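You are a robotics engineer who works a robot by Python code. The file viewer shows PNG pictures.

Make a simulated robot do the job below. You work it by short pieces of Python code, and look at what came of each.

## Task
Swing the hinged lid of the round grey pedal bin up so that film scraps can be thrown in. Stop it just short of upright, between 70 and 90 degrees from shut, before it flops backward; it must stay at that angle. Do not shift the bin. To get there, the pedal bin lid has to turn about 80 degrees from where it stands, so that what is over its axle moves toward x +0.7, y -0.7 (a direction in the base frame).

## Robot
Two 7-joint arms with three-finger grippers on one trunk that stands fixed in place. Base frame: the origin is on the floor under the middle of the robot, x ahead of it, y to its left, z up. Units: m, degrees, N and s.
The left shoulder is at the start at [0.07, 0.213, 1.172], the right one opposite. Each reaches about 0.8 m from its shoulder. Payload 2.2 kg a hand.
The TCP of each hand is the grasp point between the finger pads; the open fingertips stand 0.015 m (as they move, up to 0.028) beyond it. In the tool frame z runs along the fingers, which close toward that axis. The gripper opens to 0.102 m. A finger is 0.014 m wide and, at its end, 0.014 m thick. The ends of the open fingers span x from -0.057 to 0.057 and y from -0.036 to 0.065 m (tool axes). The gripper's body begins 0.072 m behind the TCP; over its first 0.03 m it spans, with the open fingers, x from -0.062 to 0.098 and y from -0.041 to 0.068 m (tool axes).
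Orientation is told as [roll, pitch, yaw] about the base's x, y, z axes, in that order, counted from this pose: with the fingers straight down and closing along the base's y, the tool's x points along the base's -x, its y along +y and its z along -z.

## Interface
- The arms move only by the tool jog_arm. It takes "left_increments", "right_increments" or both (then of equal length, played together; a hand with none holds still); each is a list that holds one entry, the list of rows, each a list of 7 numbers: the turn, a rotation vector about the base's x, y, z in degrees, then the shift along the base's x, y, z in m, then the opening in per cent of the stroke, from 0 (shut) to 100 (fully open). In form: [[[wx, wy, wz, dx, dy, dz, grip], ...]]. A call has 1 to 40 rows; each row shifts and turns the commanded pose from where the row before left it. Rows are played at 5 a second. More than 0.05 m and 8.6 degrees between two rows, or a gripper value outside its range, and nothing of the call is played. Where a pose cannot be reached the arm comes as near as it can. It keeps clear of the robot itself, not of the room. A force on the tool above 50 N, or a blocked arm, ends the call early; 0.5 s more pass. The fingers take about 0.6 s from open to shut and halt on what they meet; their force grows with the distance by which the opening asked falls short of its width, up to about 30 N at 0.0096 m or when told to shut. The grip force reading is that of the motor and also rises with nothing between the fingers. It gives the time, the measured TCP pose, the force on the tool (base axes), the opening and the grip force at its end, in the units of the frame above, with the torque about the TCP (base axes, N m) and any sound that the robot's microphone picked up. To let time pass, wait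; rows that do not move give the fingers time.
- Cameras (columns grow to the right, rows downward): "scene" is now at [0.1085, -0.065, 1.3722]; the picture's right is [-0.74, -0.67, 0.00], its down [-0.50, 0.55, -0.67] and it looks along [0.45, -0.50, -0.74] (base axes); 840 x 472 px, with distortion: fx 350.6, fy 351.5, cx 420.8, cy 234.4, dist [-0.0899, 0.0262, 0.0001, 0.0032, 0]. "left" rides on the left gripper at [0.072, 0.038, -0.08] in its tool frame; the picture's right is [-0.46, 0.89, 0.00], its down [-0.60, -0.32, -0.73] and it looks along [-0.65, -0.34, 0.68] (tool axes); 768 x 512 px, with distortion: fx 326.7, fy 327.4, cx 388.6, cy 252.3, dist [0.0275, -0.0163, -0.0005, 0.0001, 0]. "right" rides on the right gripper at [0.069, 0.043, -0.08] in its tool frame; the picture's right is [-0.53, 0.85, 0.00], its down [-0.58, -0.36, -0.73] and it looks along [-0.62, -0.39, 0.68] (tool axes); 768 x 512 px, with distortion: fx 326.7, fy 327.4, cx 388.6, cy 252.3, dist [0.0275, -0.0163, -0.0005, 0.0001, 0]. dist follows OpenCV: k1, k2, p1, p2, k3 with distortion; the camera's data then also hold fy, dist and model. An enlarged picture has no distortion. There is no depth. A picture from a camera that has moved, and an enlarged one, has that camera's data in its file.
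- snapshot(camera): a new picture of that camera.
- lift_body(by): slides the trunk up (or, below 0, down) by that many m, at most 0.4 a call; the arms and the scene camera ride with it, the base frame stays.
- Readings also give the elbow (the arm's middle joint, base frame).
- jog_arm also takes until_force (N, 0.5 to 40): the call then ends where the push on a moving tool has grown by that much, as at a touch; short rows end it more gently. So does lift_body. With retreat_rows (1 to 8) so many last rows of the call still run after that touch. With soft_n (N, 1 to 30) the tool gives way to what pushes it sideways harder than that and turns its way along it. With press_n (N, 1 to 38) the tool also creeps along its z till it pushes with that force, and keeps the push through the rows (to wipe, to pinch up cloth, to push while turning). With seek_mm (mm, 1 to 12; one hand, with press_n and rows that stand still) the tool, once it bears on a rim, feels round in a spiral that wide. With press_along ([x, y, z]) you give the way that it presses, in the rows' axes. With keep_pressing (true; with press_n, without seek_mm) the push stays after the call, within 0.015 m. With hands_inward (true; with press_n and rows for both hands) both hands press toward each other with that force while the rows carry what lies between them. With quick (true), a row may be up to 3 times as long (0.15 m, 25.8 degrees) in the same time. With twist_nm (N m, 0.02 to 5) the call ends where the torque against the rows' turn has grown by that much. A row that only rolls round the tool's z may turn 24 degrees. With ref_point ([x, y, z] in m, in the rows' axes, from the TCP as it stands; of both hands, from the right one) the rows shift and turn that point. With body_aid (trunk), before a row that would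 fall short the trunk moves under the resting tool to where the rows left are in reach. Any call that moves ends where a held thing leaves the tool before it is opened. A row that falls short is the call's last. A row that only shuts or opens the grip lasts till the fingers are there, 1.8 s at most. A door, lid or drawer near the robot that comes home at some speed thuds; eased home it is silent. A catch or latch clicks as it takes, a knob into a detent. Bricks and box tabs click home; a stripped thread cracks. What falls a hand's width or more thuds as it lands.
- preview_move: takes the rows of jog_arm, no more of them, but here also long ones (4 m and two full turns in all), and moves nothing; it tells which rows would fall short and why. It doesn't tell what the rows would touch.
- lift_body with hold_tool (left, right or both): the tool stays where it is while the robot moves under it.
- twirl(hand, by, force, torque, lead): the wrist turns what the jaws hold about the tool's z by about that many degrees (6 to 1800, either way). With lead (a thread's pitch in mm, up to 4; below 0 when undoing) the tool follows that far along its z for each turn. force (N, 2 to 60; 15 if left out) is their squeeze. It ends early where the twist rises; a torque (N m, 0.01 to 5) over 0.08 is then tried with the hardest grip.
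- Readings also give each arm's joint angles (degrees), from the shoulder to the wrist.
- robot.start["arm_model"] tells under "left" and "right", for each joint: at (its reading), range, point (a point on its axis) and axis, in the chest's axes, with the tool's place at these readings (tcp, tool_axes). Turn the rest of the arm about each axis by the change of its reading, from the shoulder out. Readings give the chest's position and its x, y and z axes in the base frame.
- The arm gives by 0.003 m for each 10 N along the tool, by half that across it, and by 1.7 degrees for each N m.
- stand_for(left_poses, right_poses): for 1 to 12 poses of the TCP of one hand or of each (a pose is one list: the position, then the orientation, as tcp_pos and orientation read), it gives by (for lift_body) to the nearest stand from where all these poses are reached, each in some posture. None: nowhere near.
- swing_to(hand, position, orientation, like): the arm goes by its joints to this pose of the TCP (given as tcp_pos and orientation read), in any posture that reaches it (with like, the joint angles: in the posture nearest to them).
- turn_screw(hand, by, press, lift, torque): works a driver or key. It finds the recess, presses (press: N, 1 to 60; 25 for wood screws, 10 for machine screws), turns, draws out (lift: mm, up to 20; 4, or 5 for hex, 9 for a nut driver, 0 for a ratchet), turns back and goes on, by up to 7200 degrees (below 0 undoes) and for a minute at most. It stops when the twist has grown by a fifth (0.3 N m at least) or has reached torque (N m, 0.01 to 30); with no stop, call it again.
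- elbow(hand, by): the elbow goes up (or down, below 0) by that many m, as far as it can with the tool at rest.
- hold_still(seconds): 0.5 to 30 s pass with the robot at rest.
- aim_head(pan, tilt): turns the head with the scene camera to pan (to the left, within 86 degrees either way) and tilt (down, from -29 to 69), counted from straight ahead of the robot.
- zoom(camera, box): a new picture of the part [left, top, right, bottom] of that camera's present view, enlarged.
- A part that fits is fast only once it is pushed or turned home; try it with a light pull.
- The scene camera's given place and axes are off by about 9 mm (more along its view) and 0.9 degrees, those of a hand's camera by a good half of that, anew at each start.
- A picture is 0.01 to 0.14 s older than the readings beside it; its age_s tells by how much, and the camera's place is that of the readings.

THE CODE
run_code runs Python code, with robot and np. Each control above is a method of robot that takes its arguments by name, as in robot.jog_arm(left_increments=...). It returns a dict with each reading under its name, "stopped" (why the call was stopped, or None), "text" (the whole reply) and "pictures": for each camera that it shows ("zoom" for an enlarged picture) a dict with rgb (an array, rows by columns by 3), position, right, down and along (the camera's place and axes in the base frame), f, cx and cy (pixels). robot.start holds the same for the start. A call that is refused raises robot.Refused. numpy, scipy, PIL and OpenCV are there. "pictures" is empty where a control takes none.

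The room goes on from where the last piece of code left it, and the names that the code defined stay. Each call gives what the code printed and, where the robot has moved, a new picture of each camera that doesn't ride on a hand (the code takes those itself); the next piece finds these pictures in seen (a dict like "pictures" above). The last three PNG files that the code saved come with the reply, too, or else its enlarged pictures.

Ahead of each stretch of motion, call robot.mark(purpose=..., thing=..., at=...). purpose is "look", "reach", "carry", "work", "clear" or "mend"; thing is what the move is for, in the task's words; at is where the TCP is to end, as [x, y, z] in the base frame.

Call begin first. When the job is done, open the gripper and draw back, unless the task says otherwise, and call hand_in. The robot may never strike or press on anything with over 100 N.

Request:
begin()

```text
The code runs in /workdir/runs/start0.
clock: 0.0
left_tcp_pos: [0.2837, -0.0304, 0.7412]
left_orientation: [0.0, 0.0, 0.0]
left_force: [-0.8, 0.7, -0.4]
left_ft_torque: [-0.01, 0.03, 0.01]
left_finger_gap: 0.1002
left_gripper_force: 0.1
left_joint angles: [-0.7, -8.0, -44.2, 107.3, -6.7, -112.3, 41.9]
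left_elbow: [0.0863, 0.1545, 0.8756]
right_tcp_pos: [0.2262, -0.3455, 0.7407]
right_orientation: [0.0, 0.1, 0.1]
right_force: [0.3, 0.6, 0.2]
right_ft_torque: [0.02, 0.01, -0.04]
right_finger_gap: 0.0997
right_gripper_force: 0.1
right_joint angles: [-29.2, 82.4, -21.3, 129.8, 47.3, -58.9, 51.5]
right_elbow: [0.0671, -0.5106, 1.1149]
trunk travel left (down, up): [-0.709, 0.231]
chest position: [-0.0002, 0.0001, 1.1719]
chest axes: [[1.0, 0.0002, 0.0], [-0.0002, 1.0, 0.0], [0.0, 0.0, 1.0]]
head pan, tilt: [-48.1, 48.0]
at 0 s; pictures: scene
```

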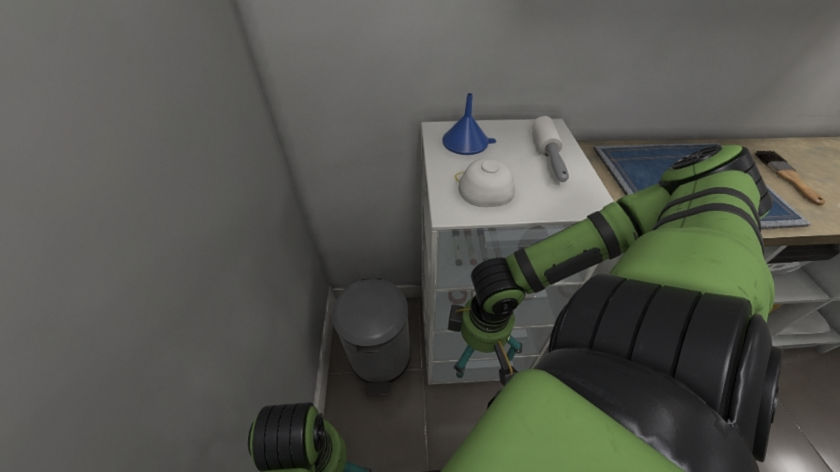

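```python
from PIL import Image
import json
print(robot.start.keys())
print(robot.start['arm_model'])
p=robot.start['pictures']['scene']
print({k:v for k,v in p.items() if k!='rgb'})
z=robot.zoom(camera='scene', box=[300,260,450,410])
zp=z['pictures']['zoom']
print({k:v for k,v in zp.items() if k!='rgb'}, zp['rgb'].shape)
Image.fromarray(zp['rgb']).save('z0.png')
l=robot.snapshot(camera='left'); r=robot.snapshot(camera='right')
L0=l['pictures']['left']; R0=r['pictures']['right']
Image.fromarray(L0['rgb']).save('l0.png');Image.fromarray(R0['rgb']).save('r0.png')
print({k:v for k,v in L0.items() if k!='rgb'});print({k:v for k,v in R0.items() if k!='rgb'})
```

```text
dict_keys(['stopped', 'text', 'clock', 'left_tcp_pos', 'left_orientation', 'left_force', 'left_ft_torque', 'left_finger_gap', 'left_gripper_force', 'left_joint angles', 'left_elbow', 'right_tcp_pos', 'right_orientation', 'right_force', 'right_ft_torque', 'right_finger_gap', 'right_gripper_force', 'right_joint angles', 'right_elbow', 'trunk travel left (down, up)', 'chest position', 'chest axes', 'head pan, tilt', 'pictures', 'arm_model'])
{'left': {'at': [-0.69, -7.97, -44.24, 107.3, -6.68, -112.26, 41.94], 'range': [[-66.0, 170.0], [-23.0, 147.0], [-147.0, 147.0], [2.0, 144.0], [-164.0, 164.0], [-115.0, 115.0], [-172.0, 172.0]], 'point': [[0.07, 0.1462, 0.0], [0.07, 0.2133, 0.0], [0.0689, 0.2007, -0.0896], [0.087, 0.1516, -0.2961], [0.1542, 0.0868, -0.2888], [0.2846, -0.0303, -0.2171], [0.2845, -0.0303, -0.2721]], 'axis': [[0.0, -1.0, 0.0], [0.9999, 0.0, -0.012], [0.0119, 0.1387, 0.9903], [-0.6964, -0.7096, 0.1077], [-0.6887, 0.6184, -0.3786], [-0.6681, -0.744, 0.0001], [0.0002, 0.0, 1.0]], 'slides': [False, False, False, False, False, False, False], 'tcp': [0.2845, -0.0303, -0.4306], 'tool_axes': [[-1.0, -0.0003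, 0.0002], [-0.0003, 1.0, 0.0], [-0.0002, 0.0, -1.0]]}, 'right': {'at': [-29.22, 82.42, -21.29, 129.78, 47.29, -58.86, 51.53], 'range': [[-66.0, 170.0], [-23.0, 147.0], [-147.0, 147.0], [2.0, 144.0], [-164.0, 164.0], [-115.0, 115.0], [-172.0, 172.0]], 'point': [[0.07, -0.1462, 0.0], [0.07, -0.2133, 0.0], [0.0642, -0.303, -0.0104], [0.0689, -0.5109, -0.0568], [0.1265, -0.4721, -0.1196], [0.2271, -0.3451, -0.2175], [0.2271, -0.3451, -0.2725]], 'axis': [[0.0, -1.0, 0.0], [-0.8727, 0.0, 0.4882], [-0.0644, -0.9913, -0.1151], [0.7678, -0.1228, 0.6288], [0.5311, 0.671, -0.5173], [0.7841, -0.6206, 0.0], [-0.0001, -0.0002, -1.0]], 'slides': [False, False, False, False, False, False, False], 'tcp': [0.227, -0.3451, -0.431], 'tool_axes': [[-1.0, -0.0019, 0.0001], [-0.0019, 1.0, -0.0002], [-0.0001, -0.0002, -1.0]]}}
{'position': array([ 0.1085, -0.065 ,  1.3722]), 'right': array([-0.7437, -0.6686,  0.    ]), 'down': array([-0.4966,  0.5524, -0.6695]), 'along': array([ 0.4476, -0.4979, -0.7428]), 'f': 350.6, 'cx': 420.8, 'cy': 234.4, 'fy': 351.5, 'dist': array([-0.0899,  0.0262,  0.0001,  0.0032,  0.    ]), 'model': 'radial', 'age_s': 0.043}
{'position': array([ 0.1085, -0.065 ,  1.3722]), 'right': array([-0.7437, -0.6686,  0.    ]), 'down': array([-0.4966,  0.5524, -0.6695]), 'along': array([ 0.4476, -0.4979, -0.7428]), 'f': 1068.6, 'cx': 566.1, 'cy': -77.9, 'age_s': 0.043} (475, 840, 3)
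{'position': array([0.2124, 0.0078, 0.8197]), 'right': array([ 0.4637,  0.886 , -0.0016]), 'down': array([ 0.6046, -0.3151,  0.7315]), 'along': array([ 0.6477, -0.3401, -0.6818]), 'f': 326.7, 'cx': 388.6, 'cy': 252.3, 'fy': 327.4, 'dist': array([ 0.0275, -0.0163, -0.0005,  0.0001,  0.    ]), 'model': 'radial', 'age_s': 0.023}
{'position': array([ 0.1583, -0.3012,  0.8205]), 'right': array([ 0.5319,  0.8468, -0.0015]), 'down': array([ 0.5777, -0.3616,  0.7318]), 'along': array([ 0.6191, -0.3901, -0.6815]), 'f': 326.7, 'cx': 388.6, 'cy': 252.3, 'fy': 327.4, 'dist': array([ 0.0275, -0.0163, -0.0005,  0.0001,  0.    ]), 'model': 'radial', 'age_s': 0.049}
at 0 s; pictures: z0.png, l0.png, r0.png
```

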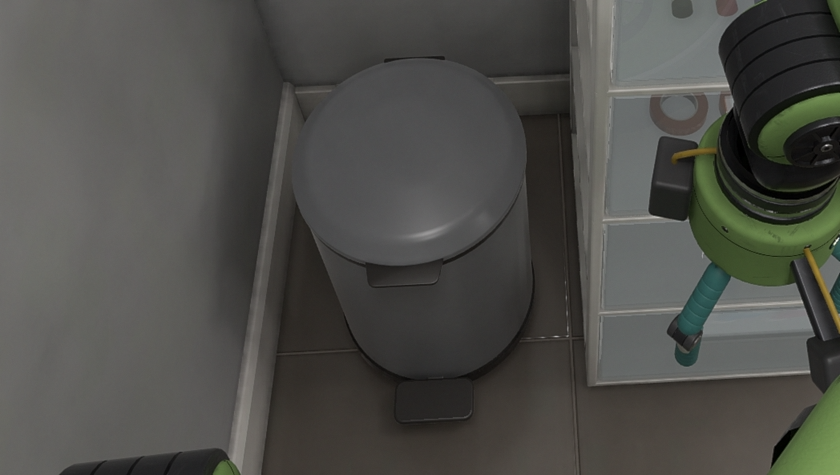

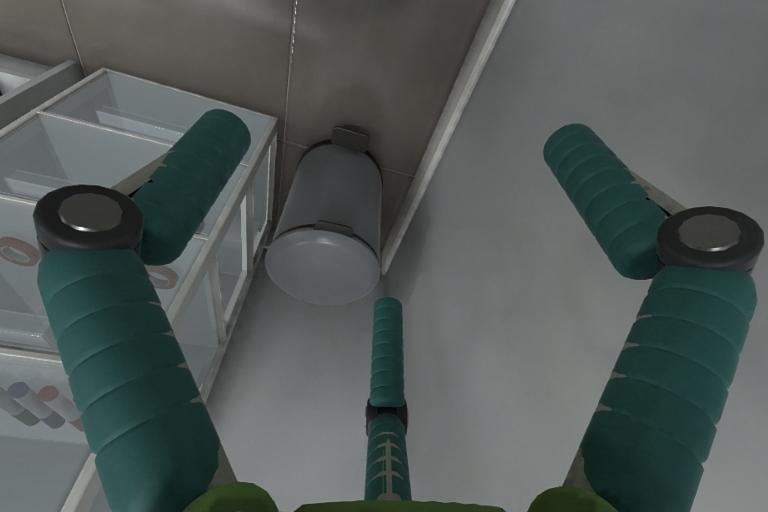

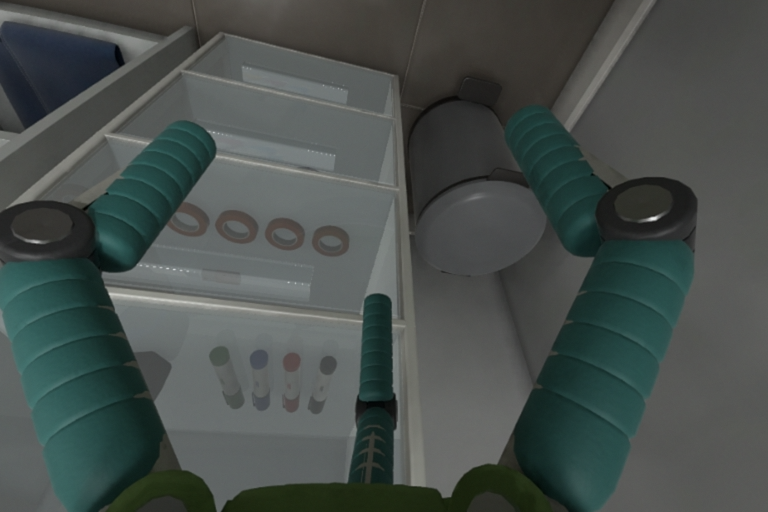

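```python
import cv2
def Z(cam,box,name):
    p=robot.zoom(camera=cam,box=box)['pictures']['zoom']
    Image.fromarray(p['rgb']).save(name); print(name,p['rgb'].shape,p['f'],p['cx'],p['cy']); return p
ZS=Z('scene',[315,270,430,360],'zs.png')
ZL=Z('left',[250,205,400,315],'zl.png')
ZR=Z('right',[400,160,570,290],'zr.png')
```

```text
zs.png (475, 840, 3) 1800.8 674.5 -182.7
zl.png (512, 768, 3) 1526.0 679.6 220.1
zr.png (512, 768, 3) 1291.6 5.3 363.1
at 0 s; pictures: zs.png, zl.png, zr.png
```

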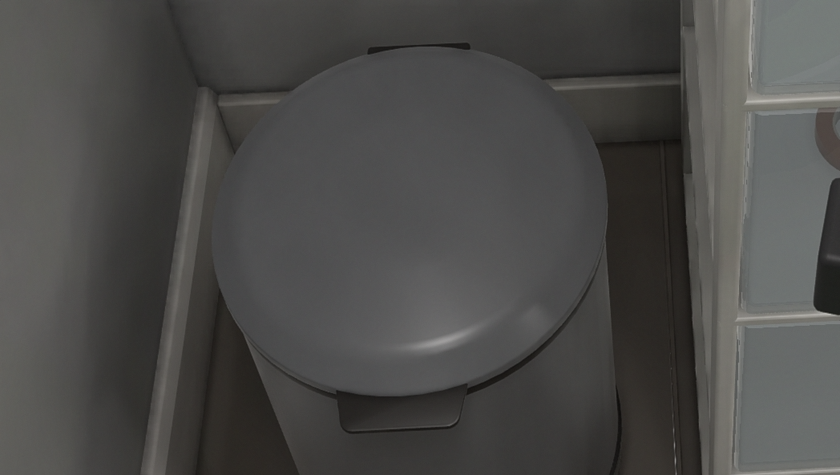

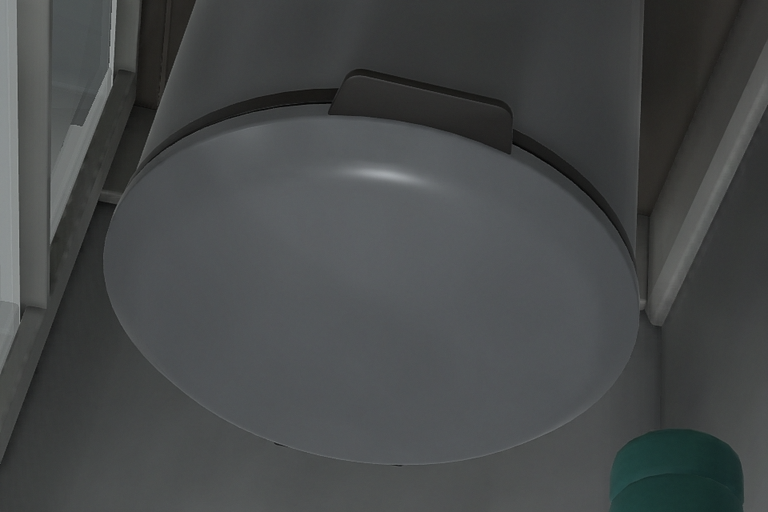

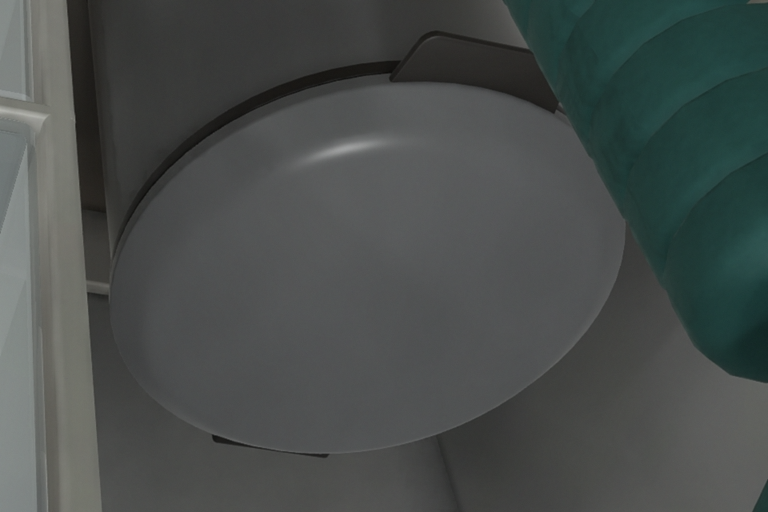

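```python
def ray(p,u,v):
    if 'dist' in p and p['dist'] is not None:
        K=np.array([[p['f'],0,p['cx']],[0,p.get('fy',p['f']),p['cy']],[0,0,1]])
        x,y=cv2.undistortPoints(np.array([[[u,v]]],float),K,np.array(p['dist']))[0,0]
    else:
        x=(u-p['cx'])/p['f']; y=(v-p['cy'])/p.get('fy',p['f'])
    d=x*np.array(p['right'])+y*np.array(p['down'])+np.array(p['along'])
    return np.array(p['position']),d/np.linalg.norm(d)
def tri(*obs):
    A=np.zeros((3,3));b=np.zeros(3);rs=[ray(*o) for o in obs]
    for o,d in rs:
        M=np.eye(3)-np.outer(d,d);A+=M;b+=M@o
    X=np.linalg.solve(A,b)
    return X,[round(float(np.linalg.norm(np.cross(X-o,d))),4) for o,d in rs]
def onz(p,u,v,z):
    o,d=ray(p,u,v);return o+d*(z-o[2])/d[2]
def proj(p,X):
    X=np.atleast_2d(X)-p['position']
    c=np.stack([X@p['right'],X@p['down'],X@p['along']],1)
    K=np.array([[p['f'],0,p['cx']],[0,p.get('fy',p['f']),p['cy']],[0,0,1]])
    return cv2.projectPoints(c,np.zeros(3),np.zeros(3),K,np.array(p['dist']) if 'dist' in p else np.zeros(5))[0][:,0]
np.set_printoptions(precision=4,suppress=True)
print('tab root R',tri((ZS,468,385),(ZL,329,114),(ZR,390,81)))
print('tab root L',tri((ZS,336,391),(ZL,511,154),(ZR,555,113)))
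print('tab corner R',tri((ZS,457,424),(ZL,351,74),(ZR,428,35)))
print('tab corner L',tri((ZS,343,430),(ZL,509,108)))
print('hinge R',tri((ZS,469,44),(ZR,213,440)))
print('hinge L',tri((ZS,369,48),(ZR,328,457)))
S0=robot.start['pictures']['scene']
print('pedal',tri((zp,471,416),(L0,334,126),(R0,464,77)), tri((zp,398,421),(L0,368,134),(R0,501,85)))
print('cab bottom corner',tri((zp,589,385),(L0,277,118),(R0,398,75)))
print('skirting corner',tri((ZS,207,90),(ZL,655,322)))
for uv in [(421,122),(562,119),(432,227),(618,218)]:
    print([onz(S0,*uv,z) for z in (0.7,0.75,0.8,0.85)])
print('left skirting',onz(zp,286,84,0.075),onz(zp,229,447,0.075),onz(zp,263,470,0))
print('back skirting',onz(zp,300,86,0.075),onz(zp,568,74,0.075))
```

```text
tab root R (array([ 0.5231, -0.3305,  0.348 ]), [0.0098, 0.0102, 0.0037])
tab root L (array([ 0.577 , -0.2744,  0.3501]), [0.0089, 0.01, 0.0038])
tab corner R (array([ 0.5105, -0.3095,  0.3467]), [0.0094, 0.0098, 0.0032])
tab corner L (array([ 0.5468, -0.2542,  0.3642]), [0.0081, 0.0081])
hinge R (array([ 0.6775, -0.493 ,  0.3714]), [0.0019, 0.0019])
hinge L (array([ 0.7259, -0.4461,  0.3703]), [0.0017, 0.0017])
pedal (array([ 0.4873, -0.3024,  0.0087]), [0.0101, 0.0101, 0.002]) (array([ 0.5466, -0.2367,  0.0126]), [0.0093, 0.0086, 0.0022])
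cab bottom corner (array([ 0.4127, -0.4351, -0.0262]), [0.0108, 0.0103, 0.0013])
skirting corner (array([ 0.9534, -0.4132,  0.1226]), [0.011, 0.011])
[array([ 0.884 , -0.9281,  0.7   ]), array([ 0.8263, -0.8639,  0.75  ]), array([ 0.7687, -0.7997,  0.8   ]), array([ 0.711 , -0.7355,  0.85  ])]
[array([ 0.5091, -1.3066,  0.7   ]), array([ 0.4793, -1.2142,  0.75  ]), array([ 0.4495, -1.1219,  0.8   ]), array([ 0.4197, -1.0295,  0.85  ])]
[array([ 0.5091, -0.5547,  0.7   ]), array([ 0.4793, -0.5183,  0.75  ]), array([ 0.4495, -0.4819,  0.8   ]), array([ 0.4197, -0.4454,  0.85  ])]
[array([ 0.15  , -0.9243,  0.7   ]), array([ 0.1469, -0.8604,  0.75  ]), array([ 0.1438, -0.7965,  0.8   ]), array([ 0.1407, -0.7325,  0.85  ])]
left skirting [ 0.9802 -0.4322  0.075 ] [ 0.639  -0.0839  0.075 ] [ 0.6188 -0.0966  0.    ]
back skirting [ 0.9625 -0.4435  0.075 ] [ 0.6901 -0.716   0.075 ]
at 0 s; pictures: none, as the robot has not moved
```

```python
from scipy.spatial.transform import Rotation as Rot
from scipy.optimize import least_squares
RB=np.diag([-1.,1,-1])
def R_of(o): return Rot.from_euler('xyz',o,degrees=True).as_matrix()@RB
def o_of(R): return Rot.from_matrix(R@RB.T).as_euler('xyz',degrees=True)
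U=np.array([1,-1,0])/2**.5; V=np.array([1,1,0])/2**.5; W=np.array([0,0,1.])
def uvz(X): return np.array([X@U,X@V,X[2]])
def xyz(a): return a[0]*U+a[1]*V+a[2]*W
def Rtool(az,pitch):
    # finger at 210 deg of the tool is on top; pitch = degrees below level
    Rz=Rot.from_euler('z',az+30,degrees=True).as_matrix()
    a=np.radians(az); left=np.array([-np.sin(a),np.cos(a),0])
    return Rot.from_rotvec(-left*np.radians(90-pitch)).as_matrix()@Rz@RB
AM=robot.start['arm_model']['right']
def fk(q,chest):
    R=np.eye(3);t=np.zeros(3);pts=[]
    for i in range(7):
        p=np.array(AM['point'][i]);a=np.array(AM['axis'][i]);a=a/np.linalg.norm(a)
        pts.append(R@p+t+chest)
        Ri=Rot.from_rotvec(a*np.radians(q[i]-AM['at'][i])).as_matrix()
        t=R@(p-Ri@p)+t;R=R@Ri
    return R@np.array(AM['tcp'])+t+chest,R@np.array(AM['tool_axes']).T,pts
lo,hi=np.array(AM['range']).T
def ik(P,R,q0,chest):
    def f(q):
        p,r,_=fk(q,chest)
        return np.r_[(p-P)*1000,Rot.from_matrix(r@R.T).as_rotvec()*300,(q-q0)*0.02]
    s=least_squares(f,np.clip(q0,lo+.1,hi-.1),bounds=(lo,hi));return s.x,np.linalg.norm(s.fun[:6])
print(Rtool(-30,10), Rtool(-30,10)@np.array([-.866,-.5,0]))
chest=np.array([0,0,0.772]); q=np.array(AM['at'])
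P0=np.array(robot.start['right_tcp_pos'])-[0,0,.4]
P1=xyz([0.52,0.16,0.335])
poses=[]
for s in np.linspace(0,1,8): poses.append((P0+(P1-P0)*s,Rtool(-30,90-80*s)))
H=xyz([0.828,0.17,0.35])
for th in range(0,81,10):
    t=np.radians(th);e=-U*np.cos(t)+W*np.sin(t);n=U*np.sin(t)+W*np.cos(t)
    R=Rtool(-30-10*th/80,10+th*.4)
    poses.append((H+0.24*e-0.009*n-R@np.array([-.007,-.004,.021]),R))
for P,R in poses:
    q,e=ik(P,R,q,chest);_,_,pts=fk(q,chest)
    print(np.round(q),round(e,1),'tcp',uvz(P),'elb',uvz(pts[3]),'wr',uvz(pts[5]))
print(robot.stand_for(right_poses=[list(P)+list(o_of(R)) for P,R in poses[7:]])['text'])
```

```text
[[-0.3802  0.3578  0.8529]
 [-0.3578  0.7934 -0.4924]
 [-0.8529 -0.4924 -0.1736]] [ 0.1504 -0.0868  0.9848]
[-29.  83. -21. 130.  47. -59.  52.] 0.0 tcp [ 0.4043 -0.0844  0.3407] elb [ 0.4104 -0.3125  0.7163] wr [ 0.4043 -0.0843  0.5542]
[-24.  72. -24. 132.  30. -68.  55.] 0.0 tcp [ 0.4208 -0.0494  0.3399] elb [ 0.3876 -0.3146  0.666 ] wr [ 0.38   -0.0604  0.5492]
[-19.  62. -28. 132.  13. -75.  56.] 0.0 tcp [ 0.4373 -0.0145  0.3391] elb [ 0.3656 -0.3034  0.6181] wr [ 0.3573 -0.036   0.5358]
[-15.  53. -33. 128.  -4. -78.  56.] 0.0 tcp [0.4539 0.0204 0.3383] elb [ 0.3455 -0.2833  0.5781] wr [ 0.3378 -0.0107  0.5147]
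[-11.  45. -38. 122. -20. -77.  57.] 0.0 tcp [0.4704 0.0553 0.3374] elb [ 0.3287 -0.2576  0.5464] wr [0.3228 0.0157 0.4866]
[ -6.  38. -43. 113. -36. -75.  61.] 0.0 tcp [0.4869 0.0902 0.3366] elb [ 0.3164 -0.2273  0.5221] wr [0.3137 0.0438 0.4525]
[ -1.  32. -47. 101. -51. -73.  68.] 0.0 tcp [0.5035 0.1251 0.3358] elb [ 0.3096 -0.1913  0.5041] wr [0.3115 0.0737 0.4139]
[  5.  25. -51.  86. -64. -73.  78.] 0.0 tcp [0.52  0.16  0.335] elb [ 0.3081 -0.1469  0.4925] wr [0.3169 0.1056 0.3722]
[ 10.  27. -49.  81. -61. -68.  79.] 0.0 tcp [0.5667 0.1643 0.3367] elb [ 0.3281 -0.1376  0.4997] wr [0.3636 0.1098 0.3739]
[  9.  31. -46.  94. -51. -72.  67.] 0.0 tcp [0.5684 0.1647 0.3801] elb [ 0.3406 -0.1525  0.5084] wr [0.3672 0.1154 0.4318]
[ 11.  33. -43. 104. -40. -76.  57.] 0.0 tcp [0.5775 0.1651 0.4224] elb [ 0.3565 -0.1562  0.5183] wr [0.3793 0.1212 0.4885]
[ 15.  35. -39. 110. -29. -81.  48.] 0.0 tcp [0.5936 0.1656 0.4626] elb [ 0.3751 -0.1516  0.5297] wr [0.3995 0.127  0.5427]
[ 20.  36. -35. 112. -19. -85.  41.] 0.0 tcp [0.6163 0.1661 0.4993] elb [ 0.3951 -0.1408  0.5433] wr [0.4274 0.1328 0.593 ]
[ 27.  37. -31. 110. -10. -88.  35.] 0.0 tcp [0.6449 0.1666 0.5316] elb [ 0.4148 -0.1258  0.5594] wr [0.4622 0.1385 0.6384]
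[ 34.  37. -28. 105.  -2. -90.  30.] 0.0 tcp [0.6785 0.1671 0.5584] elb [ 0.433  -0.1079  0.5781] wr [0.503  0.144  0.6779]
[ 41.  36. -26.  95.   4. -90.  24.] 0.0 tcp [0.7161 0.1676 0.579 ] elb [ 0.449  -0.0874  0.5995] wr [0.5489 0.1493 0.7105]
[ 49.  34. -25.  82.   8. -87.  19.] 0.0 tcp [0.7565 0.1681 0.5929] elb [ 0.4625 -0.0637  0.6249] wr [0.5985 0.1543 0.7358]
by: -0.4
at 0 s; pictures: scene
```

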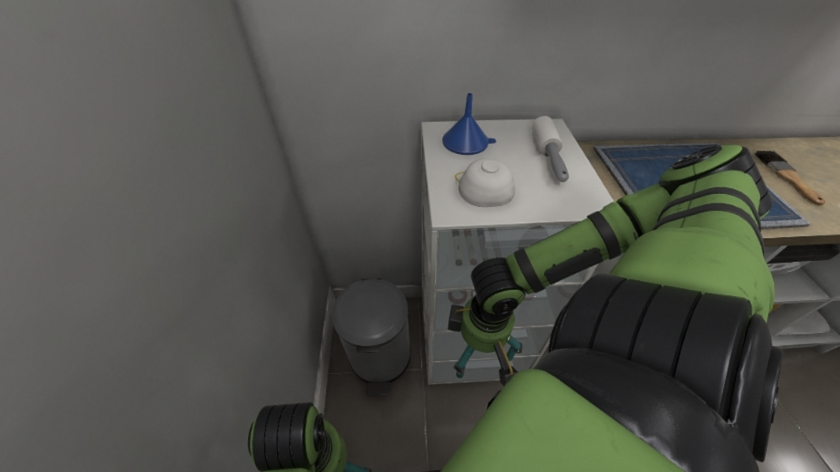

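```python
robot.mark(purpose='reach',thing='front tab of the pedal bin lid',at=[0.47,-0.265,0.335])
r1=robot.lift_body(by=-0.4);print(r1['text'])
L1=robot.snapshot(camera='left')['pictures']['left'];R1=robot.snapshot(camera='right')['pictures']['right'];S1=robot.snapshot(camera='scene')['pictures']['scene']
Image.fromarray(L1['rgb']).save('l1.png');Image.fromarray(R1['rgb']).save('r1.png')
c=proj(S1,xyz([0.7,0.17,0.35]))[0];print(c)
ZS1=Z('scene',[int(c[0]-85),int(c[1]-55),int(c[0]+85),int(c[1]+55)],'zs1.png')
```

```text
clock: 5.3
left_tcp_pos: [0.2841, -0.0305, 0.3422]
left_orientation: [0.0, 0.0, 0.0]
left_force: [1.1, 1.2, 0.2]
left_ft_torque: [0.0, 0.01, 0.0]
left_finger_gap: 0.1002
left_gripper_force: 0.0
left_joint angles: [-0.7, -8.0, -44.3, 107.4, -6.7, -112.4, 42.0]
left_elbow: [0.0857, 0.1526, 0.4754]
right_tcp_pos: [0.2272, -0.3452, 0.3412]
right_orientation: [0.0, 0.1, 0.1]
right_force: [-0.8, 0.8, -1.2]
right_ft_torque: [-0.01, 0.03, -0.01]
right_finger_gap: 0.0997
right_gripper_force: 0.0
right_joint angles: [-29.1, 82.6, -21.4, 129.9, 47.4, -58.8, 51.6]
right_elbow: [0.0703, -0.514, 0.7142]
trunk travel left (down, up): [-0.309, 0.631]
chest position: [-0.0001, -0.001, 0.7723]
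chest axes: [[1.0, 0.0, -0.0001], [0.0, 1.0, 0.0001], [0.0001, -0.0001, 1.0]]
head pan, tilt: [-48.1, 48.0]
[350.5593 231.843 ]
zs1.png (475, 840, 3) 1482.1 727.4 251.7
at 5 s; pictures: scene, l1.png, r1.png, zs1.png
```

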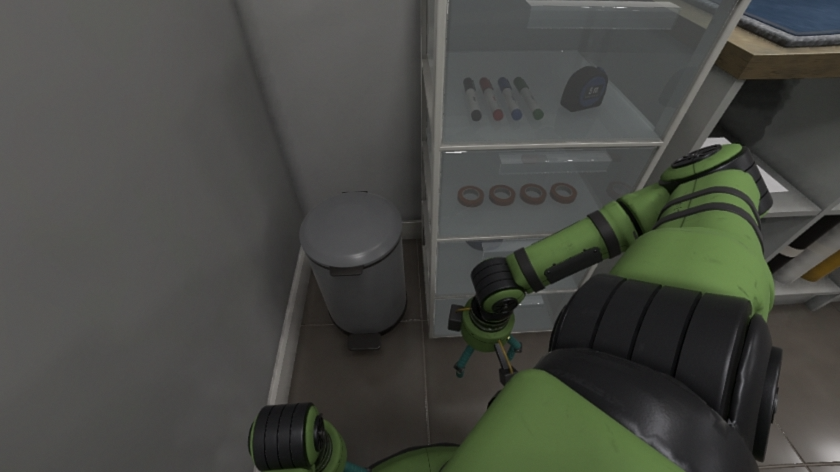

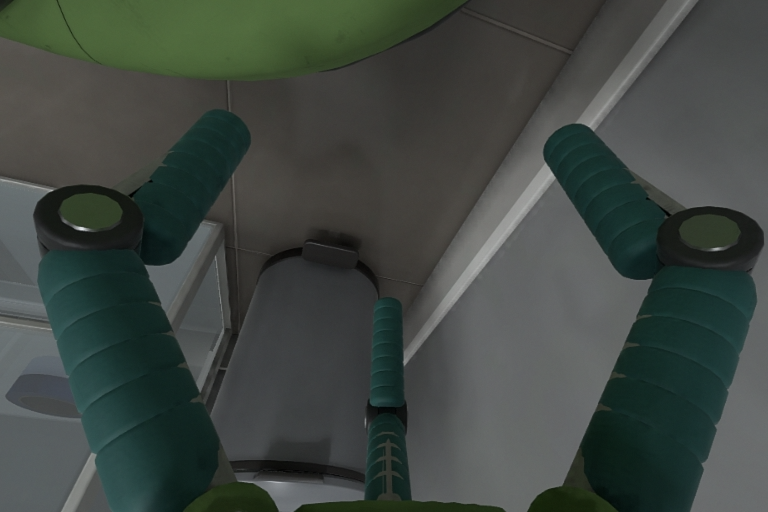

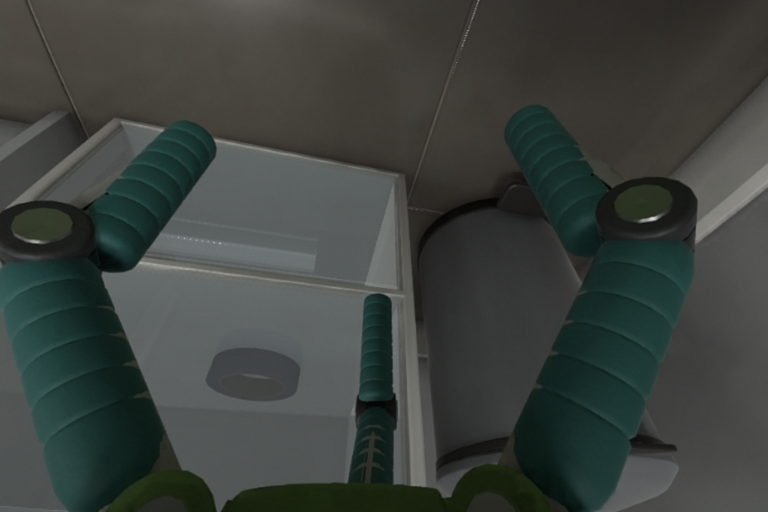

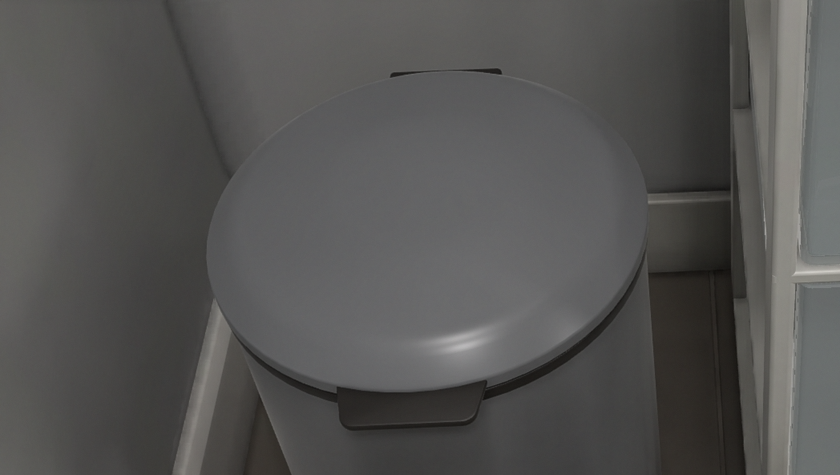

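```python
ZL1=Z('left',[230,420,365,510],'zl1.png')
ZR1=Z('right',[590,410,710,490],'zr1.png')
ZL1b=Z('left',[200,200,400,320],'zl1b.png')
for n in ['zl1.png','zr1.png','zl1b.png']:
    a=np.array(Image.open(n)).astype(float);Image.fromarray(np.clip(a*2,0,255).astype('uint8')).save(n)
```

```text
zl1.png (512, 768, 3) 1874.1 901.9 -950.6
zr1.png (512, 768, 3) 2074.2 -1264.0 -989.0
zl1b.png (512, 768, 3) 1262.9 723.9 226.2
at 5 s; pictures: zl1.png, zr1.png, zl1b.png
```

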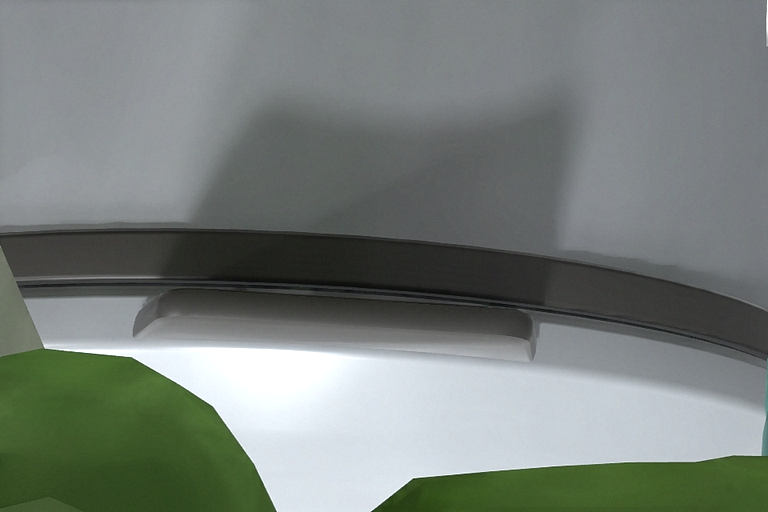

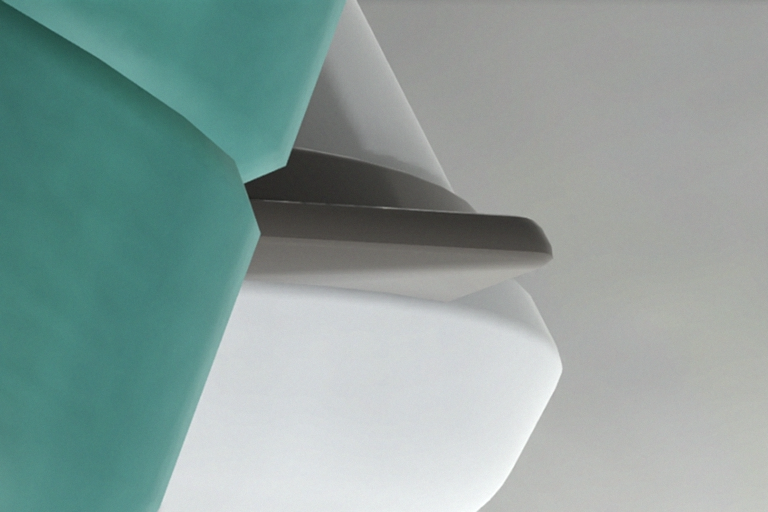

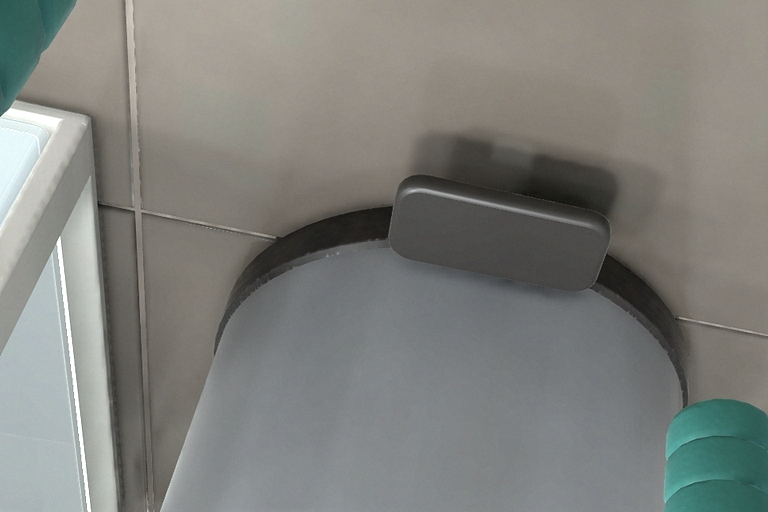

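```python
OBS={
'rootR':[('s',ZS,468,385),('l',ZL,329,114),('r',ZR,390,81),('s',ZS1,486,381),('l',ZL1,134,337)],
'rootL':[('s',ZS,336,391),('l',ZL,511,154),('r',ZR,555,113),('s',ZS1,337,387),('l',ZL1,533,361),('r',ZR1,448,301)],
'cornR':[('s',ZS,456,424),('l',ZL,351,76),('r',ZR,428,37),('s',ZS1,471,420),('l',ZL1,160,316)],
'cornL':[('s',ZS,344,429),('l',ZL,508,110),('s',ZS1,343,424),('l',ZL1,527,339),('r',ZR1,548,254)],
'hingeR':[('s',ZS,469,44),('r',ZR,213,440),('s',ZS1,500,69)],
'hingeL':[('s',ZS,369,48),('r',ZR,328,457),('s',ZS1,391,73)],
'tile':[('s',zp,567,337),('l',ZL1b,137,210),('r',R1,408,207),('l',L0,287,142),('r',R0,402,104),('s',S1,424,319)],
'cab':[('s',zp,589,385),('l',L0,277,118),('r',R0,398,75),('l',ZL1b,90,116),('r',R1,405,174),('s',S1,430,338)],
'tape1':[('s',zp,678,106),('r',R0,331,243),('s',S1,470,193)],
}
def adj(p,c):
    q=dict(p);M=np.stack([p['right'],p['down'],p['along']],1)
    q['position']=p['position']+M@c[:3];M=M@Rot.from_rotvec(c[3:]).as_matrix()
    q['right'],q['down'],q['along']=M.T;return q
def BA(OBS,extra=None):
    names=list(OBS);X0=np.array([tri(*[o[1:] for o in OBS[n]])[0] for n in names])
    sig=np.r_[[.005,.005,.009],[np.radians(.6)]*3,[.003]*3,[np.radians(.35)]*3,[.003]*3,[np.radians(.35)]*3]
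    def f(x):
        C=dict(zip('slr',x[:18].reshape(3,6)));X=dict(zip(names,x[18:].reshape(-1,3)));r=[x[:18]/sig]
        for n in names:
            for k,p,u,v in OBS[n]:
                s=(1.0 if p['f']<400 else 2.0)*(3 if n.startswith(('corn','tape')) else 1)
                r.append((proj(adj(p,C[k]),X[n])[0]-[u,v])/s)
        r.append([X['tile'][2]/.002,(X['rootR'][2]-X['rootL'][2])/.0005,(X['hingeR'][2]-X['hingeL'][2])/.0005,(X['cornR'][2]-X['rootL'][2])/.001,(X['cornL'][2]-X['rootL'][2])/.001])
        if extra: r.append(extra(C,X))
        return np.concatenate(r)
    s=least_squares(f,np.r_[np.zeros(18),X0.ravel()],loss='soft_l1',x_scale=.01)
    C=dict(zip('slr',s.x[:18].reshape(3,6)));X=dict(zip(names,s.x[18:].reshape(-1,3)))
    sd=np.sqrt(np.diag(np.linalg.inv(s.jac.T@s.jac)))[18:].reshape(-1,3)
    print('rms',np.sqrt(np.mean(s.fun**2)),'max',abs(s.fun).max())
    for k in C: print(k,C[k][:3],np.degrees(C[k][3:]))
    for n,d in zip(names,sd): print(n,X[n],'uvz',uvz(X[n]),d)
    return C,X
C,X=BA(OBS)
# lid outline
zt=X['rootR'][2]
pts=np.array([onz(adj(ZS,C['s']),u,v,zt+.002) for u,v in [(213,240),(236,153),(290,92),(369,55),(469,50),(545,80),(595,143),(607,215),(468,385),(336,391),(400,396),(245,330)]])
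s=least_squares(lambda a:np.linalg.norm(pts[:,:2]-a[:2],axis=1)-a[2],[.6,-.4,.11]);print(s.x,s.fun,uvz(np.r_[s.x[:2],zt]))
LC=s.x
```

```text
rms 0.6362171662331629 max 2.554579373466879
s [-0.0013 -0.0031  0.0069] [ 0.0911 -0.3155  0.1494]
l [-0.0047 -0.0005 -0.0005] [ 0.216  -0.3676 -0.2792]
r [ 0.0041 -0.001  -0.    ] [-0.0562  0.0466  0.119 ]
rootR [ 0.5211 -0.3288  0.3558] uvz [0.601  0.136  0.3558] [0.0032 0.0041 0.0023]
rootL [ 0.5754 -0.2744  0.3559] uvz [0.6009 0.2128 0.3559] [0.0032 0.0041 0.0023]
cornR [ 0.5076 -0.3084  0.3559] uvz [0.577  0.1408 0.3559] [0.0034 0.0042 0.0023]
cornL [ 0.5553 -0.2622  0.3554] uvz [0.5781 0.2073 0.3554] [0.0035 0.0041 0.0023]
hingeR [ 0.6951 -0.4962  0.3593] uvz [0.8423 0.1406 0.3593] [0.005  0.0048 0.0039]
hingeL [ 0.7433 -0.4481  0.3593] uvz [0.8424 0.2088 0.3593] [0.0051 0.0049 0.0039]
tile [ 0.4667 -0.4545  0.0002] uvz [0.6514 0.0086 0.0002] [0.0042 0.0046 0.0019]
cab [ 0.4095 -0.4264  0.0009] uvz [ 0.5911 -0.0119  0.0009] [0.0037 0.0044 0.0033]
tape1 [ 0.4203 -0.566   0.4636] uvz [ 0.6974 -0.1031  0.4636] [0.0111 0.0136 0.0179]
[ 0.6315 -0.3853  0.1246] [-0.0005  0.0004  0.0009 -0.0005 -0.0005  0.0008 -0.0003 -0.0006  0.001
  0.0006 -0.0005 -0.0009] [0.719  0.1741 0.3558]
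at 5 s; pictures: none, as the robot has not moved
```

```python
def rows_from(P,R,poses,grips):
    rows=[]
    for (p,r),g in zip(poses,grips):
        rows.append([*map(float,np.degrees(Rot.from_matrix(r@R.T).as_rotvec())),*map(float,p-P),float(g)]);P,R=p,r
    return rows
def ease(n):
    s=np.arange(1,n+1)/n;return 3*s**2-2*s**3
def interp(P,R,P2,R2,ss):
    w=Rot.from_matrix(R2@R.T).as_rotvec()
    return [(P+(P2-P)*s,Rot.from_rotvec(w*s).as_matrix()@R) for s in ss]
Pc=np.array(r1['right_tcp_pos']);Rc=R_of(r1['right_orientation'])
Ppre=xyz([0.528,0.152,0.329]);Rpre=Rtool(-22,10)
ss=ease(18);poses=interp(Pc,Rc,Ppre,Rpre,ss)
rows=rows_from(Pc,Rc,poses,np.clip(100-130*ss,0,100)*(100-130*ss>14))
print(np.array(rows))
q=np.array(r1['right_joint angles'])
for P,R in poses:
    q,e=ik(P,R,q,chest);_,_,pts=fk(q,chest);print(np.round(q),uvz(pts[3]),uvz(pts[5]),np.linalg.norm(pts[5][:2]-[0.284,-0.03]))
print(robot.preview_move(right_increments=[rows])['text'])
```

```text
[[-0.3124 -0.6427  0.0589  0.0023  0.0007 -0.0001 98.8409]
 [-0.889  -1.8292  0.1676  0.0064  0.002  -0.0003 95.5418]
 [-1.3936 -2.8674  0.2627  0.0101  0.0032 -0.0005 90.3704]
 [-1.8261 -3.7572  0.3442  0.0132  0.0041 -0.0006 83.594 ]
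 [-2.1865 -4.4988  0.4122  0.0158  0.005  -0.0008 75.4801]
 [-2.4748 -5.0921  0.4665  0.0179  0.0056 -0.0009 66.2963]
 [-2.691  -5.537   0.5073  0.0195  0.0061 -0.0009 56.31  ]
 [-2.8352 -5.8336  0.5345  0.0205  0.0064 -0.001  45.7888]
 [-2.9073 -5.9819  0.5481  0.021   0.0066 -0.001  35.    ]
 [-2.9073 -5.9819  0.5481  0.021   0.0066 -0.001  24.2112]
 [-2.8352 -5.8336  0.5345  0.0205  0.0064 -0.001   0.    ]
 [-2.691  -5.537   0.5073  0.0195  0.0061 -0.0009  0.    ]
 [-2.4748 -5.0921  0.4665  0.0179  0.0056 -0.0009  0.    ]
 [-2.1865 -4.4988  0.4122  0.0158  0.005  -0.0008  0.    ]
 [-1.8261 -3.7572  0.3442  0.0132  0.0041 -0.0006  0.    ]
 [-1.3936 -2.8674  0.2627  0.0101  0.0032 -0.0005  0.    ]
 [-0.889  -1.8292  0.1676  0.0064  0.002  -0.0003  0.    ]
 [-0.3124 -0.6427  0.0589  0.0023  0.0007 -0.0001  0.    ]]
[-29.  82. -21. 130.  46. -59.  52.] [ 0.4089 -0.3129  0.7126] [ 0.4037 -0.0819  0.5546] 0.31842166823555673
[-28.  80. -22. 130.  43. -61.  53.] [ 0.4053 -0.3141  0.705 ] [ 0.3997 -0.0784  0.5541] 0.31326884331550137
[-27.  78. -22. 131.  39. -63.  54.] [ 0.3995 -0.3154  0.6926] [ 0.3934 -0.073   0.5527] 0.30525317401402347
[-25.  74. -23. 132.  33. -66.  54.] [ 0.3916 -0.3158  0.676 ] [ 0.3853 -0.0659  0.5499] 0.2948788858633637
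[-24.  70. -24. 132.  25. -68.  55.] [ 0.3822 -0.3143  0.6563] [ 0.3759 -0.0575  0.5451] 0.2826742707368087
[-22.  65. -26. 131.  17. -70.  55.] [ 0.3715 -0.3104  0.6349] [ 0.3658 -0.0479  0.5378] 0.2691763484645296
[-20.  61. -28. 130.   8. -71.  55.] [ 0.3601 -0.3039  0.6132] [ 0.3557 -0.0374  0.5276] 0.25490863369185346
[-18.  56. -31. 128.  -2. -72.  55.] [ 0.3485 -0.295   0.5922] [ 0.3463 -0.0261  0.5146] 0.24035935660457183
[-16.  51. -33. 125. -11. -71.  55.] [ 0.3372 -0.2841  0.5729] [ 0.3382 -0.0142  0.4988] 0.22597039320071624
[-14.  47. -35. 121. -21. -69.  56.] [ 0.3269 -0.2715  0.5557] [ 0.3318 -0.0019  0.4808] 0.21214340720670946
[-12.  43. -37. 117. -30. -67.  58.] [ 0.3181 -0.2576  0.5407] [0.3276 0.0106 0.4613] 0.19925886688385333
[-10.  40. -39. 111. -39. -64.  61.] [ 0.3112 -0.2427  0.528 ] [0.3256 0.0231 0.4414] 0.18769031249138973
[ -8.  36. -40. 106. -47. -63.  65.] [ 0.3065 -0.2272  0.5177] [0.3256 0.0351 0.4219] 0.17778998160038265
[ -6.  34. -42. 100. -55. -61.  69.] [ 0.3038 -0.212   0.5097] [0.327  0.0461 0.404 ] 0.1698328934793257
[ -4.  31. -43.  95. -61. -61.  73.] [ 0.3029 -0.198   0.5038] [0.3294 0.0557 0.3886] 0.16393762928777225
[ -2.  30. -44.  91. -66. -60.  77.] [ 0.3028 -0.1864  0.4999] [0.3318 0.0632 0.3766] 0.16001807849954688
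[ -0.  29. -45.  88. -69. -60.  79.] [ 0.303  -0.1785  0.4976] [0.3337 0.0681 0.3689] 0.15782840882847604
[ -0.  28. -45.  87. -70. -61.  80.] [ 0.3031 -0.1756  0.4969] [0.3345 0.0699 0.3662] 0.15712272630127427
every row is in reach
at 5 s; pictures: scene
```

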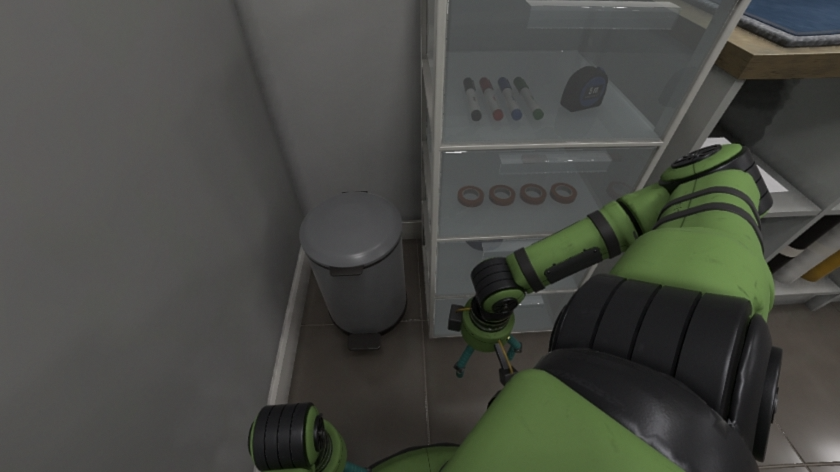

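```python
robot.mark(purpose='reach',thing='front tab of the pedal bin lid',at=[float(a) for a in Ppre])
r2=robot.jog_arm(right_increments=[rows]);print(r2['text'])
def bright(p,n,g=1.8): Image.fromarray(np.clip(p['rgb']*float(g),0,255).astype('uint8')).save(n)
R2=robot.snapshot(camera='right')['pictures']['right'];bright(R2,'r2.png')
L2=robot.snapshot(camera='left')['pictures']['left'];bright(L2,'l2.png')
ZS2=Z('scene',[280,235,420,325],'zs2.png')
```

```text
clock: 9.3
left_tcp_pos: [0.2845, -0.0298, 0.3399]
left_orientation: [0.0, 0.0, 0.0]
left_force: [-0.2, 0.3, -0.2]
left_ft_torque: [0.0, 0.0, 0.02]
left_finger_gap: 0.1002
left_gripper_force: 0.1
left_joint angles: [-0.8, -7.9, -44.3, 107.3, -6.7, -112.2, 42.0]
left_elbow: [0.0878, 0.1526, 0.4748]
right_tcp_pos: [0.4791, -0.2669, 0.3285]
right_orientation: [-70.6, -58.3, 51.1]
right_force: [0.6, 0.6, -0.1]
right_ft_torque: [0.03, 0.0, 0.02]
right_finger_gap: 0.0
right_gripper_force: 29.8
right_joint angles: [-1.7, 27.0, -42.1, 87.0, -71.4, -58.7, 79.3]
right_elbow: [0.0828, -0.3331, 0.4951]
right joints allow a turn about the tool's z of: [90.0, -290.0]
trunk travel left (down, up): [-0.309, 0.631]
chest position: [-0.0002, -0.001, 0.7727]
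chest axes: [[1.0, 0.0, 0.0], [0.0, 1.0, 0.0], [0.0, 0.0, 1.0]]
head pan, tilt: [-48.1, 48.0]
zs2.png (475, 840, 3) 1811.2 794.8 -3.3
at 9 s; pictures: scene, r2.png, l2.png, zs2.png
```

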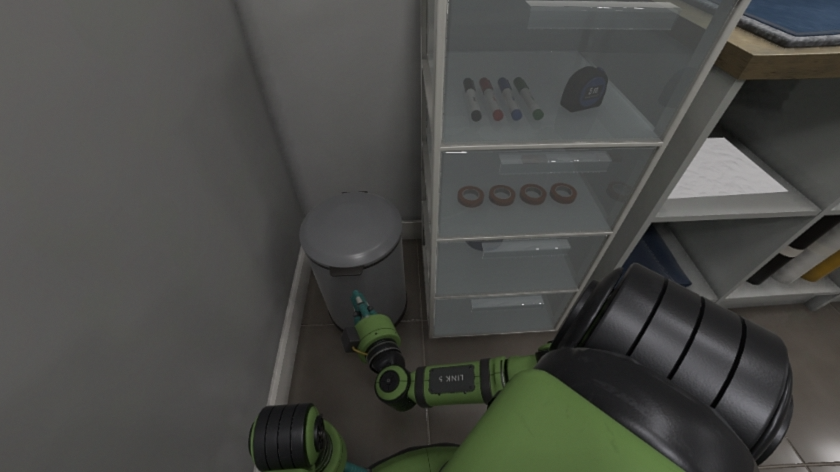

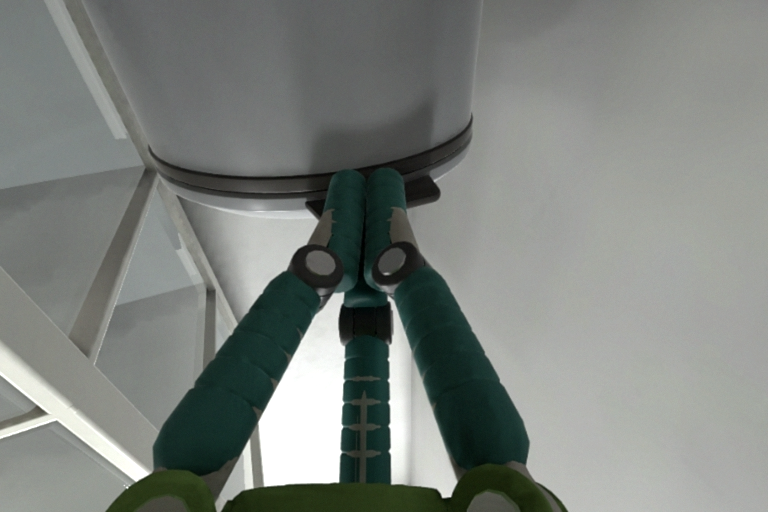

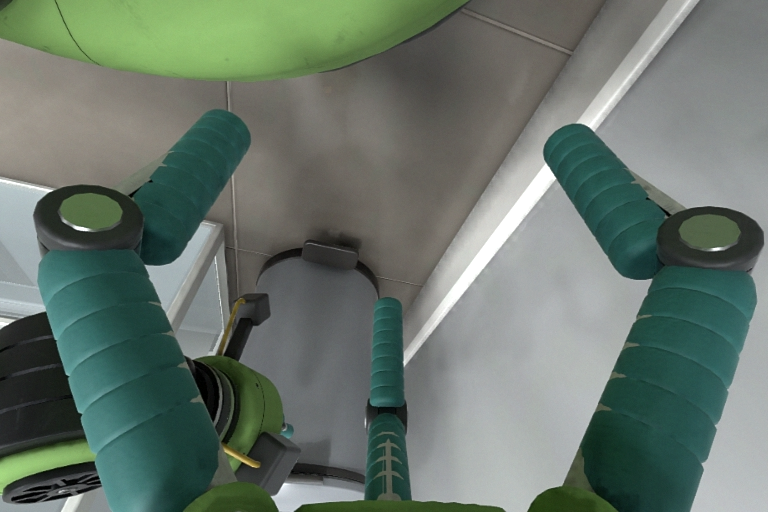

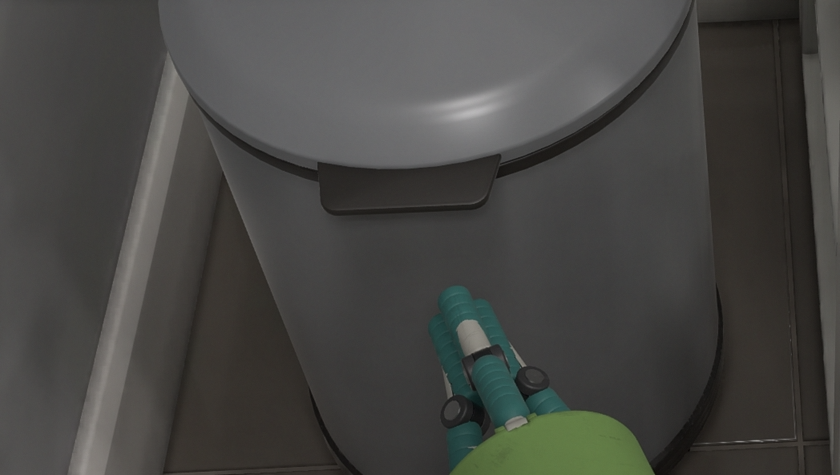

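```python
ZR2=Z('right',[285,135,465,255],'zr2.png');bright(ZR2,'zr2.png',2.5)
P2=np.array(r2['right_tcp_pos']);RR2=R_of(r2['right_orientation']);print(uvz(P2),RR2-Rpre)
upT=np.array([-.866,-.5,0]);sideT=np.array([-.5,.866,0]);zT=np.array([0,0,1.])
for zz in (.015,.021,.028):
    t=P2+RR2@(upT*.008+zT*zz);a=P2+RR2@(-upT*.004+sideT*.007+zT*zz);b=P2+RR2@(-upT*.004-sideT*.007+zT*zz)
    print(zz,uvz(t),proj(adj(ZS2,C['s']),[t,a,b]).ravel(),proj(adj(ZR2,C['r']),[t,a,b]).ravel())
print(proj(adj(ZS2,C['s']),[X[k] for k in ['rootR','rootL','cornR','cornL']]))
print(proj(adj(ZR2,C['r']),[X[k] for k in ['rootR','rootL','cornR','cornL']]))
```

```text
zr2.png (512, 768, 3) 1397.0 441.8 499.4
[0.5275 0.15   0.3285] [[-0.0032  0.0015 -0.0016]
 [-0.0017 -0.0024 -0.0035]
 [ 0.0021 -0.0032 -0.0009]]
0.015 [0.5424 0.1563 0.3338] [449.1494 303.3982 438.9328 329.1689 471.0971 316.3602] [395.8534 410.7305 467.9171 306.8322 306.0414 312.545 ]
0.021 [0.5478 0.1586 0.3327] [444.9709 293.7892 434.8439 319.4813 466.8449 306.797 ] [396.9146 367.4621 466.6892 263.8596 310.1151 269.5101]
0.028 [0.5542 0.1613 0.3315] [440.1571 282.719  430.1328 308.3195 461.9453 295.778 ] [398.0733 320.2159 465.3548 217.1589 314.5431 222.7321]
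[[500.3046 154.8137]
 [317.6868 163.0552]
 [485.134  201.3197]
 [324.5452 207.2588]]
[[ 94.6238 366.1265]
 [621.7996 243.8813]
 [177.1613 453.762 ]
 [668.117  319.7914]]
at 9 s; pictures: zr2.png
```

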